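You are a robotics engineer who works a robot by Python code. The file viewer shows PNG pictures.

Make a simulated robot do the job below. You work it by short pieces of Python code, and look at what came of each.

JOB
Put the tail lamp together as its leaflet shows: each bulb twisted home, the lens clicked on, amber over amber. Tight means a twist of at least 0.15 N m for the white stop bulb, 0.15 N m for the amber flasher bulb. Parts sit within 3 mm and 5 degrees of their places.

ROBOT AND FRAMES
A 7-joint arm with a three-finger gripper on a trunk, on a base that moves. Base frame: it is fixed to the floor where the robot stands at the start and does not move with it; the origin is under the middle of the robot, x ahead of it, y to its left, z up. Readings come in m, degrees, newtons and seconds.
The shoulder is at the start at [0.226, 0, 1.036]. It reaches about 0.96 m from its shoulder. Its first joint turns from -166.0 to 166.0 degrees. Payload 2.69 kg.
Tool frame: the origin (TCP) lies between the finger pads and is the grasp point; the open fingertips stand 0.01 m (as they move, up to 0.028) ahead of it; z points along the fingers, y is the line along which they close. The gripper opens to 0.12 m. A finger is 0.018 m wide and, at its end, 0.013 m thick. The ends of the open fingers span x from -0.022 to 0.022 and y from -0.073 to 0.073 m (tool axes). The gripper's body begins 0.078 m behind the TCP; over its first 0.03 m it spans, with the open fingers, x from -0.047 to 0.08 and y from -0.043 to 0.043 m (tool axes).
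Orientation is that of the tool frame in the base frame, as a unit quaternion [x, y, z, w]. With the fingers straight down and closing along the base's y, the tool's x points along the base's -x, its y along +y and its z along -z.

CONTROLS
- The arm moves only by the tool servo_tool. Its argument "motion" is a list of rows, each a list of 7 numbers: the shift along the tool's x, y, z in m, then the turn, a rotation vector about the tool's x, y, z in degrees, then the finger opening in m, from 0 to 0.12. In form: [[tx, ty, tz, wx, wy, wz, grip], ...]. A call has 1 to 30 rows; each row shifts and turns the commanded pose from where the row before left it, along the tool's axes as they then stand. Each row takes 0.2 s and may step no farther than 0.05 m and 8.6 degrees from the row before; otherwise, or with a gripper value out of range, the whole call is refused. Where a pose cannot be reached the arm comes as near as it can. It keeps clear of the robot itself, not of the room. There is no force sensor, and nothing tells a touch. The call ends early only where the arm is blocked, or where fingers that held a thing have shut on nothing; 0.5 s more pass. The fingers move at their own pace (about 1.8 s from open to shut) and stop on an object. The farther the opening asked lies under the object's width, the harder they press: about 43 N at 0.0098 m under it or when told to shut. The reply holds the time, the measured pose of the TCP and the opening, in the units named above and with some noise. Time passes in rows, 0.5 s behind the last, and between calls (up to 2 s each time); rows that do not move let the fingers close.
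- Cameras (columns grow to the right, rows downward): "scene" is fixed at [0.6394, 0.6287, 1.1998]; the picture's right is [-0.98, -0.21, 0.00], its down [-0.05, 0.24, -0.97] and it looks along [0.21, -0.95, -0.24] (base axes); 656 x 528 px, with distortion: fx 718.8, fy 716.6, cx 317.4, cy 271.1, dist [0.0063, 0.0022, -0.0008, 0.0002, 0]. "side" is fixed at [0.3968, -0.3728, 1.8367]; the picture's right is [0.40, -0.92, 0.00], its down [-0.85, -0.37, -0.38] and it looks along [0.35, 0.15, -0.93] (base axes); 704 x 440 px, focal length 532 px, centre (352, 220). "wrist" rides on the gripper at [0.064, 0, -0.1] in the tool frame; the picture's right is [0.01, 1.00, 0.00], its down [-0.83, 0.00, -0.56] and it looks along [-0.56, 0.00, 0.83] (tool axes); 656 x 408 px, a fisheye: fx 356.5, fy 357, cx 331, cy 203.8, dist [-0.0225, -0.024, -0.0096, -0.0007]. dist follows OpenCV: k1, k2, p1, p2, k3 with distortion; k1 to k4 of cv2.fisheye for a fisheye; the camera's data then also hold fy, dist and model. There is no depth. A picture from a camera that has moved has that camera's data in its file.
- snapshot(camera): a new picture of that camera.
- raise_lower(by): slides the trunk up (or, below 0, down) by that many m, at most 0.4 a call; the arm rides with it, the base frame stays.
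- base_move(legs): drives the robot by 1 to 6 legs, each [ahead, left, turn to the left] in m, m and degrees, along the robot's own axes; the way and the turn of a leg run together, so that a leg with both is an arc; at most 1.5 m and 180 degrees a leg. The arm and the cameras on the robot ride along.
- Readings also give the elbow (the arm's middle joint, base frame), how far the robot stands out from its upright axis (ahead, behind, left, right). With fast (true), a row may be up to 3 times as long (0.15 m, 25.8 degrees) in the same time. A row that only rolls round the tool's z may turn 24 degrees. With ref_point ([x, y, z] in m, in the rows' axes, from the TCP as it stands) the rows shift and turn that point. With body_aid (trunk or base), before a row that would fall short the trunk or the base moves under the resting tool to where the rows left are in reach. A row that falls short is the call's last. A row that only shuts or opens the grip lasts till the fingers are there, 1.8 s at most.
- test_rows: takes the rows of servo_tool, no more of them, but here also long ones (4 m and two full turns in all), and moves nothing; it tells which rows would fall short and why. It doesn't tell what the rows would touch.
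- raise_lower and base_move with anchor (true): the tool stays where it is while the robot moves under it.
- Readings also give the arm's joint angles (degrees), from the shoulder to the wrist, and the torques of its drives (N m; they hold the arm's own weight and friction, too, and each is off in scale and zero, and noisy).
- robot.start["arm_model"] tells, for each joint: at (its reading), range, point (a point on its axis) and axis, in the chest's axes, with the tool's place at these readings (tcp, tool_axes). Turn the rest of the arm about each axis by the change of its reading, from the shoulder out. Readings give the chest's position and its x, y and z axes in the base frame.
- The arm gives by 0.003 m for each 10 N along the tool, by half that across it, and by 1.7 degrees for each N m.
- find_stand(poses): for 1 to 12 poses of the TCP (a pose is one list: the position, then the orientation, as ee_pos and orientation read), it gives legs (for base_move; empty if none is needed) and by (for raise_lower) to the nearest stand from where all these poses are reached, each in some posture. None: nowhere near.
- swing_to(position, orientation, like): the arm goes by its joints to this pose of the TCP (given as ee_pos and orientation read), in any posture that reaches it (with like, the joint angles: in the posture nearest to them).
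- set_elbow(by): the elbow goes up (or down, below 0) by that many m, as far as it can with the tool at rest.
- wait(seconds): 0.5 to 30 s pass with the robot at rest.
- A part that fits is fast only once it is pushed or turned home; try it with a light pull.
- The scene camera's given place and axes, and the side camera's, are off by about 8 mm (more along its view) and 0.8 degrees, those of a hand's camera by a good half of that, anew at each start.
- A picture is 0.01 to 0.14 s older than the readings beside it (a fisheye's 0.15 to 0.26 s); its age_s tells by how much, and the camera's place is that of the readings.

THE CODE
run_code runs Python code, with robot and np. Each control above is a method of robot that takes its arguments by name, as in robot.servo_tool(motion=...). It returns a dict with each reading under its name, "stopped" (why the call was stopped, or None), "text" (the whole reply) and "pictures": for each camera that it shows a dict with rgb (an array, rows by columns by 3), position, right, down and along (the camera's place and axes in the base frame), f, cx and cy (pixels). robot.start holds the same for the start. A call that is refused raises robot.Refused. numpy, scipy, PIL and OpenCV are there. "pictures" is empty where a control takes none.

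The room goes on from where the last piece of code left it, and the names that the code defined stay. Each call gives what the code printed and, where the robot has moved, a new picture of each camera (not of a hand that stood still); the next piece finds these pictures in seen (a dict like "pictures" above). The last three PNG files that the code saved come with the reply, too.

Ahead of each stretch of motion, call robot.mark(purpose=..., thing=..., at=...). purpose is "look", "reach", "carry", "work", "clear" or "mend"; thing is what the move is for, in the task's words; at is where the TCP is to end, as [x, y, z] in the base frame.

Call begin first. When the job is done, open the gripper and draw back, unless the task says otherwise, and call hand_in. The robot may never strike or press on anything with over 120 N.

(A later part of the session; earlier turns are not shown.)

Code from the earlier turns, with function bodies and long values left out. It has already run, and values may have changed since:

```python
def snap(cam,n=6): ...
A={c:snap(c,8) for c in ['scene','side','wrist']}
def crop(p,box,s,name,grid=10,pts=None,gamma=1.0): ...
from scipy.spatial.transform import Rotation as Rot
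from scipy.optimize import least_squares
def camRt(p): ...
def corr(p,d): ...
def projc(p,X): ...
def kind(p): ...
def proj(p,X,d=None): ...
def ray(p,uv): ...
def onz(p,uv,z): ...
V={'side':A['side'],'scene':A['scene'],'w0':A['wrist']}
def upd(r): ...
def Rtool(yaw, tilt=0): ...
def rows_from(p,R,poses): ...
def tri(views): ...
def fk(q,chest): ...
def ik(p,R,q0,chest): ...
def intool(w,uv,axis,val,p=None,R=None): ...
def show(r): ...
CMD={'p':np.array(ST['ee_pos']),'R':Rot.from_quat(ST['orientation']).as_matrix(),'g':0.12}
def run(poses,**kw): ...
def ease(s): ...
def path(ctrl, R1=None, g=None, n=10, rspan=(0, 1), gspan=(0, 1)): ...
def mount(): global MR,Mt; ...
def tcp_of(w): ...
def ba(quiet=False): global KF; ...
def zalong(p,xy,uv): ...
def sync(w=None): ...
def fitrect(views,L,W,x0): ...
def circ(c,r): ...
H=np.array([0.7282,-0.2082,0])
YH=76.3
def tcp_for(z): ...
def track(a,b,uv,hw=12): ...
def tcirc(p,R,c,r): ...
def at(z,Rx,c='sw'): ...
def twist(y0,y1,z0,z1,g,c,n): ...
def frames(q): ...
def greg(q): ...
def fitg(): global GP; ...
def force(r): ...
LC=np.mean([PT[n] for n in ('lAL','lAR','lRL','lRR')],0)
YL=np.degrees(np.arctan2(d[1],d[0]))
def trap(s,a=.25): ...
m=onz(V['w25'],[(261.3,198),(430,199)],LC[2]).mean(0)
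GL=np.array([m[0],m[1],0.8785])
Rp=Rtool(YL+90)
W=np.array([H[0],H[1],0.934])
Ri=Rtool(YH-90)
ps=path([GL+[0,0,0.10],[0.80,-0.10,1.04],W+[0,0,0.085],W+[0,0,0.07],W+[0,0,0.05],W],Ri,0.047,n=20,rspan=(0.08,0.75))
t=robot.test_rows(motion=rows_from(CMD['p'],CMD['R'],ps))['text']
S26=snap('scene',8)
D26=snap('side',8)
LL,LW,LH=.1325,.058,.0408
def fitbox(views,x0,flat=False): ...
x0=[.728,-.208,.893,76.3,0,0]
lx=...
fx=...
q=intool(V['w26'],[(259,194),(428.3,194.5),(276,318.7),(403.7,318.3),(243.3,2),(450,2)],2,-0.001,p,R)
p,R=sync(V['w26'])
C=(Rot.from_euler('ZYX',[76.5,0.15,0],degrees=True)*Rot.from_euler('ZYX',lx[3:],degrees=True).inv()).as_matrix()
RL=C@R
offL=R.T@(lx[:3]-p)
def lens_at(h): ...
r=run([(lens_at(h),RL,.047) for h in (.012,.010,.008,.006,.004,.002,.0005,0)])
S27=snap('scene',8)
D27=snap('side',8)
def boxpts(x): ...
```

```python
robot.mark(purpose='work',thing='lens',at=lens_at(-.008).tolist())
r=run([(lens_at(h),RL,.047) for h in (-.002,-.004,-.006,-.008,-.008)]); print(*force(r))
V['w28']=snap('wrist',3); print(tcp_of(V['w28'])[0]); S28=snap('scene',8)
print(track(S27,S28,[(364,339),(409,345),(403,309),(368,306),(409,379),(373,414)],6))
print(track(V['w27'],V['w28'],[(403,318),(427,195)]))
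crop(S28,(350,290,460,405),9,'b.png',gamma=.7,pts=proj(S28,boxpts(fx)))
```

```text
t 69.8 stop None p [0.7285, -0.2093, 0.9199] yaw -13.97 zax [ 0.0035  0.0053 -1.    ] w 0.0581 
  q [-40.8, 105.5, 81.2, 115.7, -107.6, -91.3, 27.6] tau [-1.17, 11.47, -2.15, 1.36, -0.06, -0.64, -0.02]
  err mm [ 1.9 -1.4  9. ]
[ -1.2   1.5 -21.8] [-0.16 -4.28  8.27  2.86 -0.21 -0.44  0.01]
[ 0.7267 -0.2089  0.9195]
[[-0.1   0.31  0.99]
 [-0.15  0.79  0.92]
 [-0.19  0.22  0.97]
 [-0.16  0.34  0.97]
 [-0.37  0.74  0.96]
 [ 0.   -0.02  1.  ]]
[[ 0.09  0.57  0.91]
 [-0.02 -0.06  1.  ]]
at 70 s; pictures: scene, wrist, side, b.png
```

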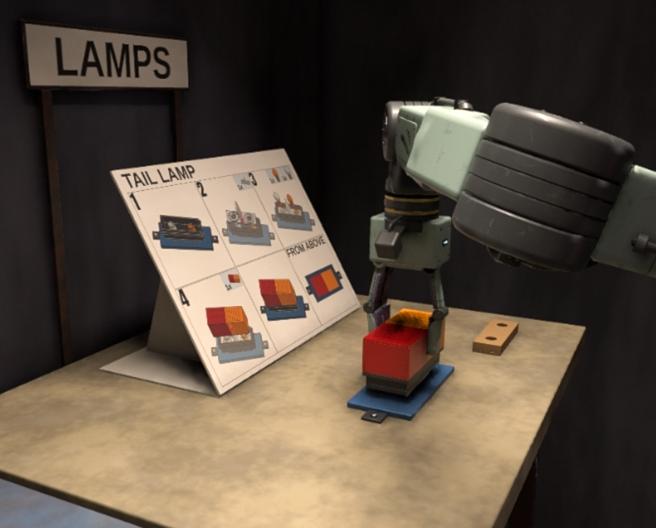

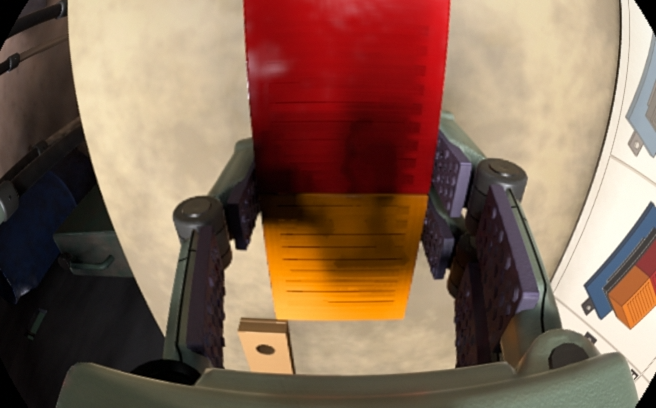

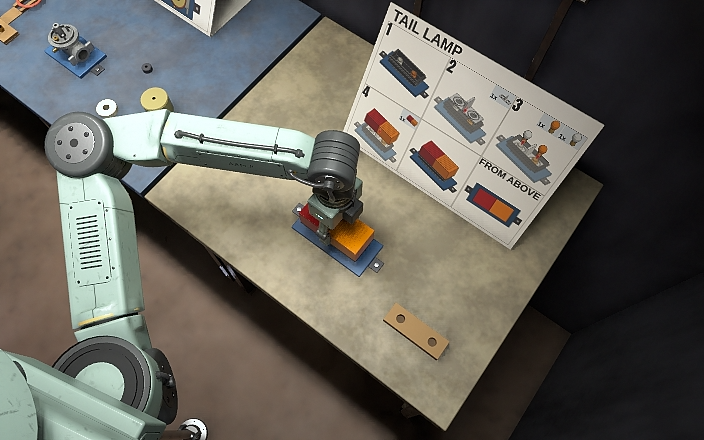

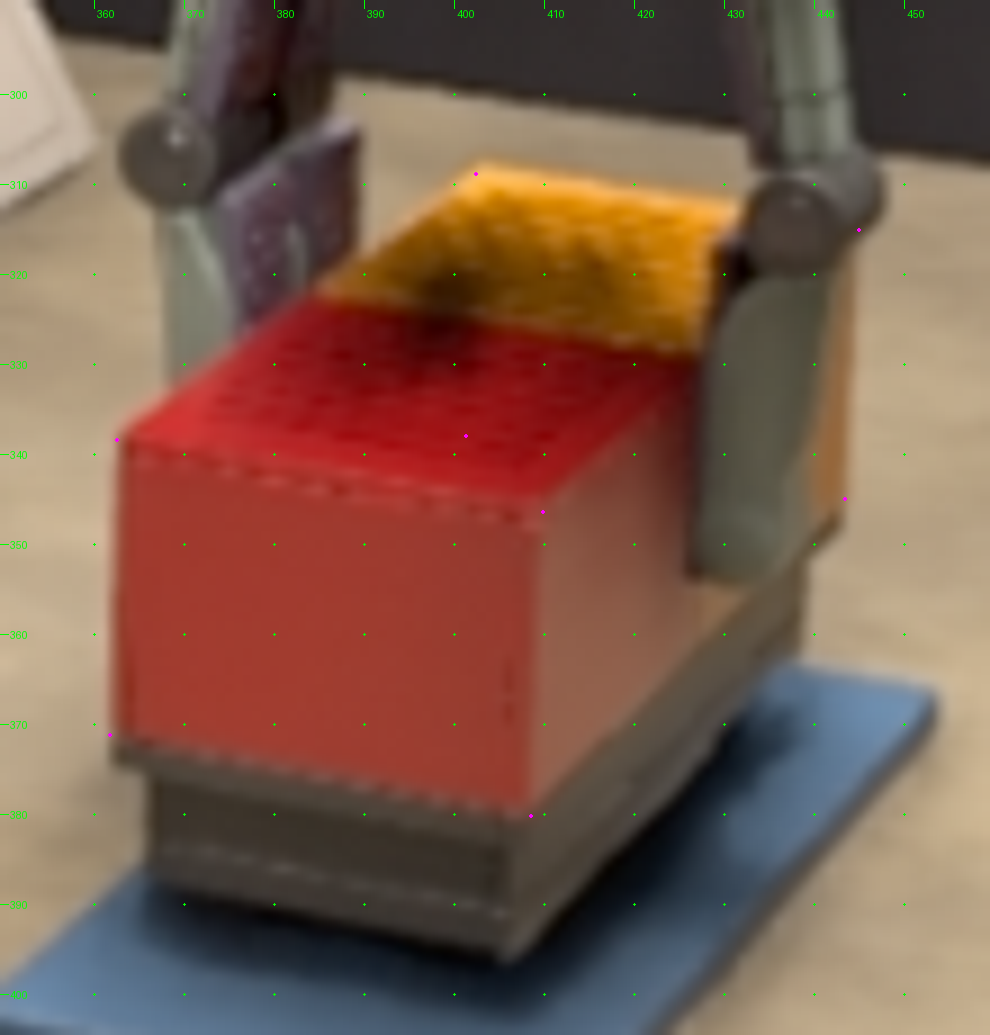

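```python
robot.mark(purpose='work',thing='lens',at=lens_at(.003).tolist())
r=run([(lens_at(h),RL,.047) for h in (-.004,0,.0015,.003,.003)]); print(*force(r))
V['w29']=snap('wrist',3); print(tcp_of(V['w29'])[0]); S29=snap('scene',8)
print(track(S28,S29,[(364,339),(409,345),(403,309),(368,306),(409,379),(373,414)],6))
crop(S29,(350,290,460,405),9,'b.png',gamma=.7,pts=proj(S29,boxpts(fx)))
```

```text
t 70.9 stop None p [0.7286, -0.2093, 0.92] yaw -13.97 zax [ 0.0035  0.0053 -1.    ] w 0.0581 
  q [-40.9, 105.5, 80.8, 115.9, -107.6, -91.5, 27.4] tau [-1.01, 17.18, -12.47, -2.1, 0.3, -0.33, -0.05]
  err mm [ 2.  -1.4 -1.9]
[0.3 0.5 6.1] [ 0.    1.48 -2.08 -0.58  0.15 -0.13 -0.02]
[ 0.7266 -0.2088  0.9195]
[[-0.03  0.03  1.  ]
 [-0.04  0.    0.98]
 [-0.13  0.03  0.99]
 [-0.09 -0.08  1.  ]
 [-0.05  0.01  1.  ]
 [ 0.01 -0.02  1.  ]]
at 71 s; pictures: scene, wrist, side, b.png
```

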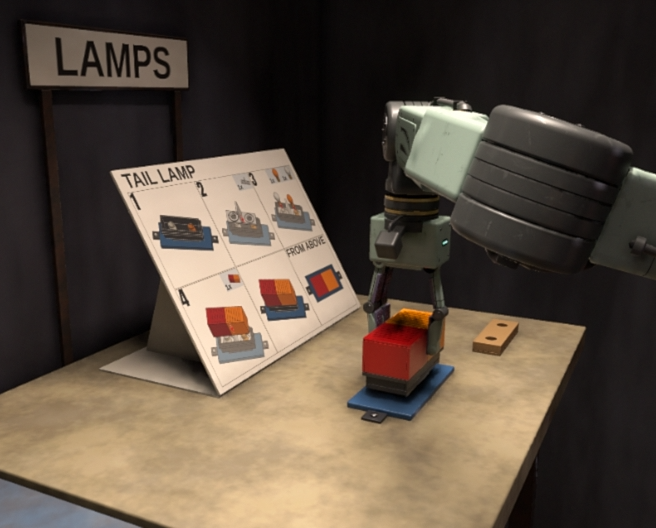

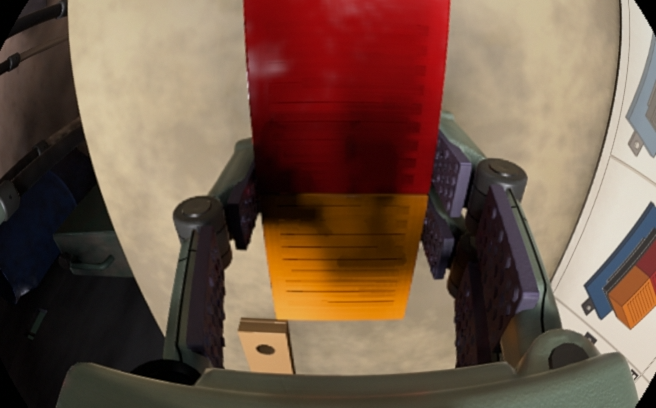

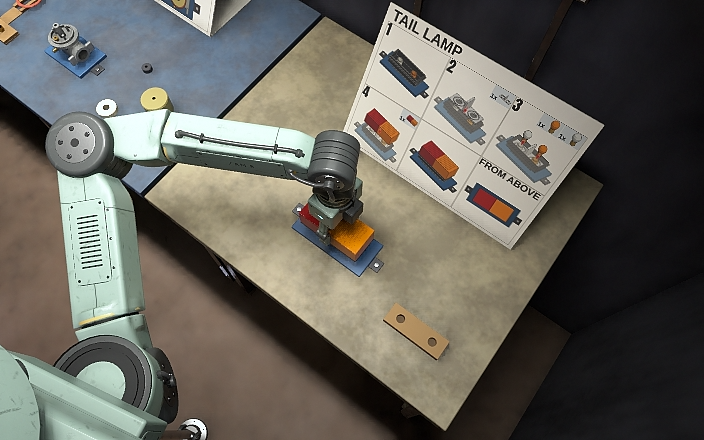

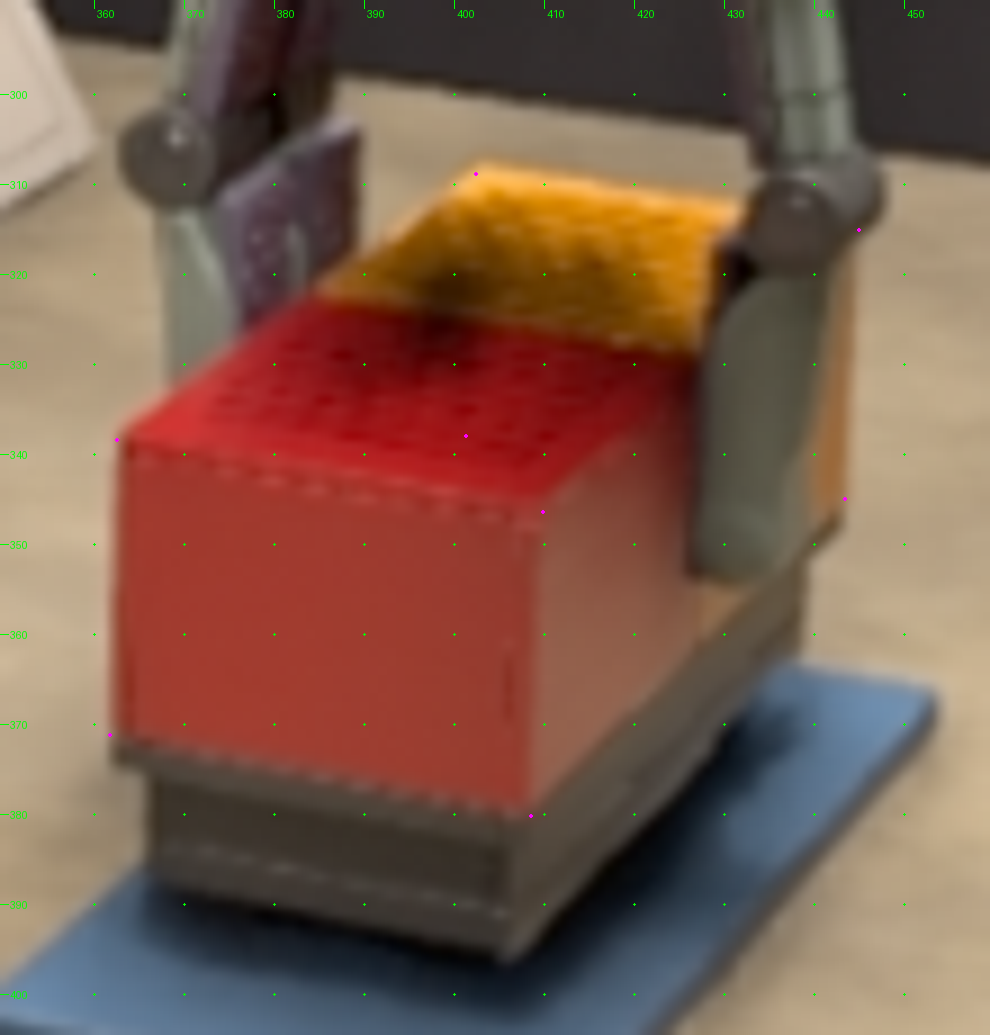

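```python
E_=lens_at(0.11)
robot.mark(purpose='clear',thing='lens',at=E_.tolist())
ps=[(lens_at(.001),RL,g) for g in (.066,.078,.09)]+[(lens_at(.001+.109*ease(i/8)),RL,min(.12,.09+.008*i)) for i in range(1,9)]
r=run(ps); print(*force(r))
S30=snap('scene',8); D30=snap('side',8)
print(track(S28,S30,[(364,339),(409,345),(403,309),(409,379),(373,414)],6))
print('block, leaflet',track(A['side'],D30,[(384,319),(437,358),(511,245),(343,137)],6))
crop(S30,(340,290,530,430),6,'b.png',gamma=.7,grid=0,pts=proj(S30,boxpts(fx)))
crop(D30,(285,180,390,280),8,'c.png',gamma=.7,grid=0,pts=proj(D30,boxpts(fx)))
```

```text
t 73.9 stop None p [0.7264, -0.2097, 1.0304] yaw -13.97 zax [ 0.0058  0.0121 -0.9999] w 0.1199 
  q [-40.3, 113.2, 70.9, 107.4, -117.8, -100.4, 30.3] tau [-1.28, 16.13, -9.94, -2.64, 0.09, -0.32, -0.05]
  err mm [-0.2 -1.8  1.5]
[-0.4  0.4  0.7] [-0.27  0.62 -0.11  0.36 -0.06 -0.12 -0.02]
[[-0.02  0.09  0.99]
 [ 0.19 -0.3   0.9 ]
 [ 0.33  0.07  0.84]
 [-0.18 -0.03  0.99]
 [ 0.01 -0.02  1.  ]]
block, leaflet [[-0.01 -0.    1.  ]
 [ 0.03  0.03  0.98]
 [ 0.   -0.01  1.  ]
 [ 0.94 -2.99  0.54]]
at 74 s; pictures: scene, wrist, side, b.png, c.png
```

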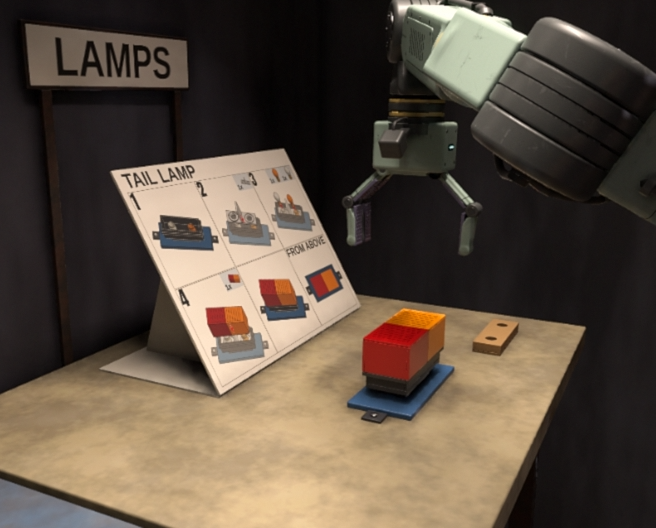

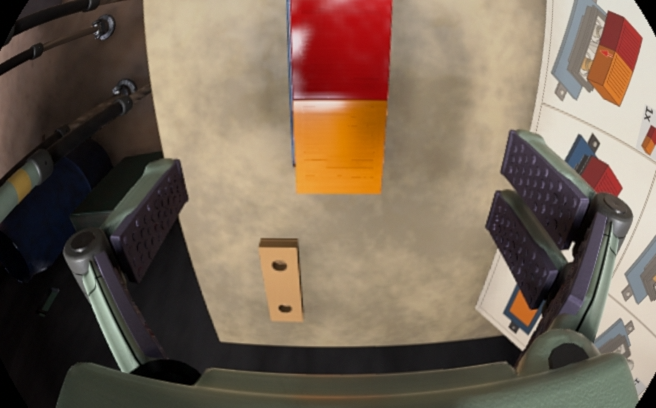

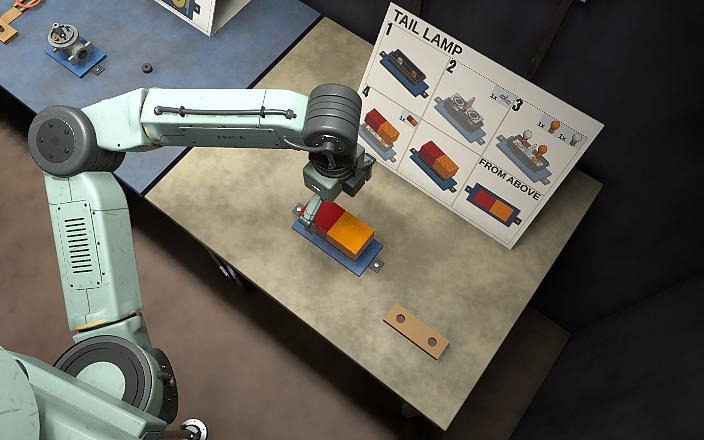

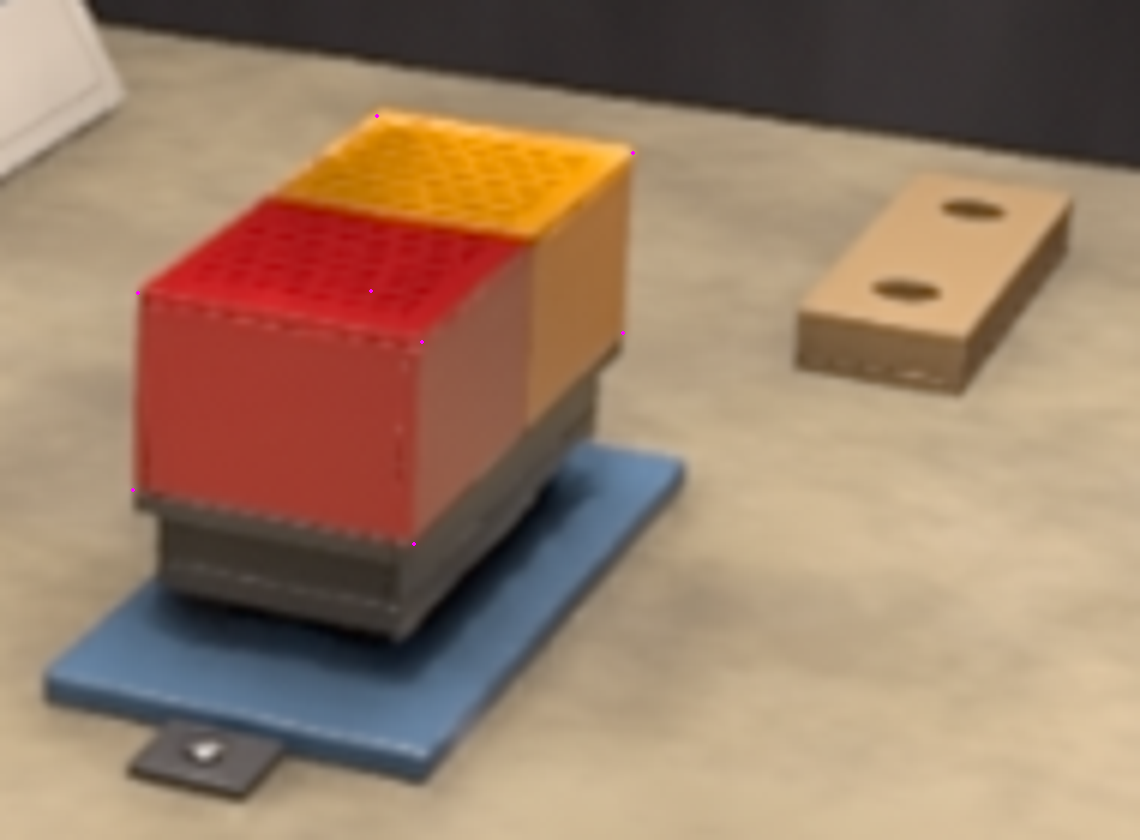

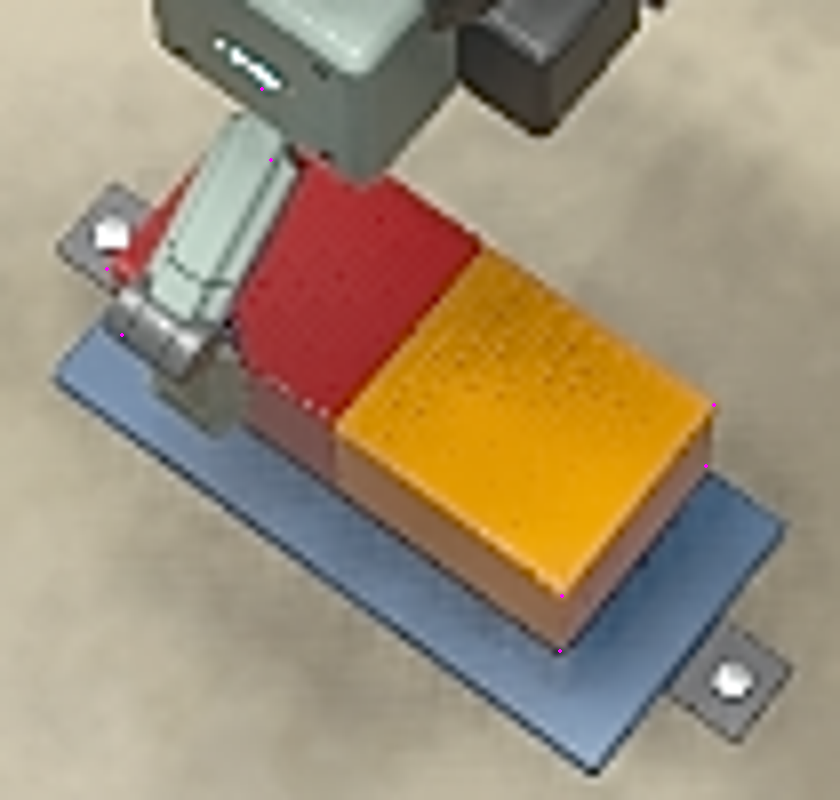

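Request:
hand_in()

```text
Handed in.
```

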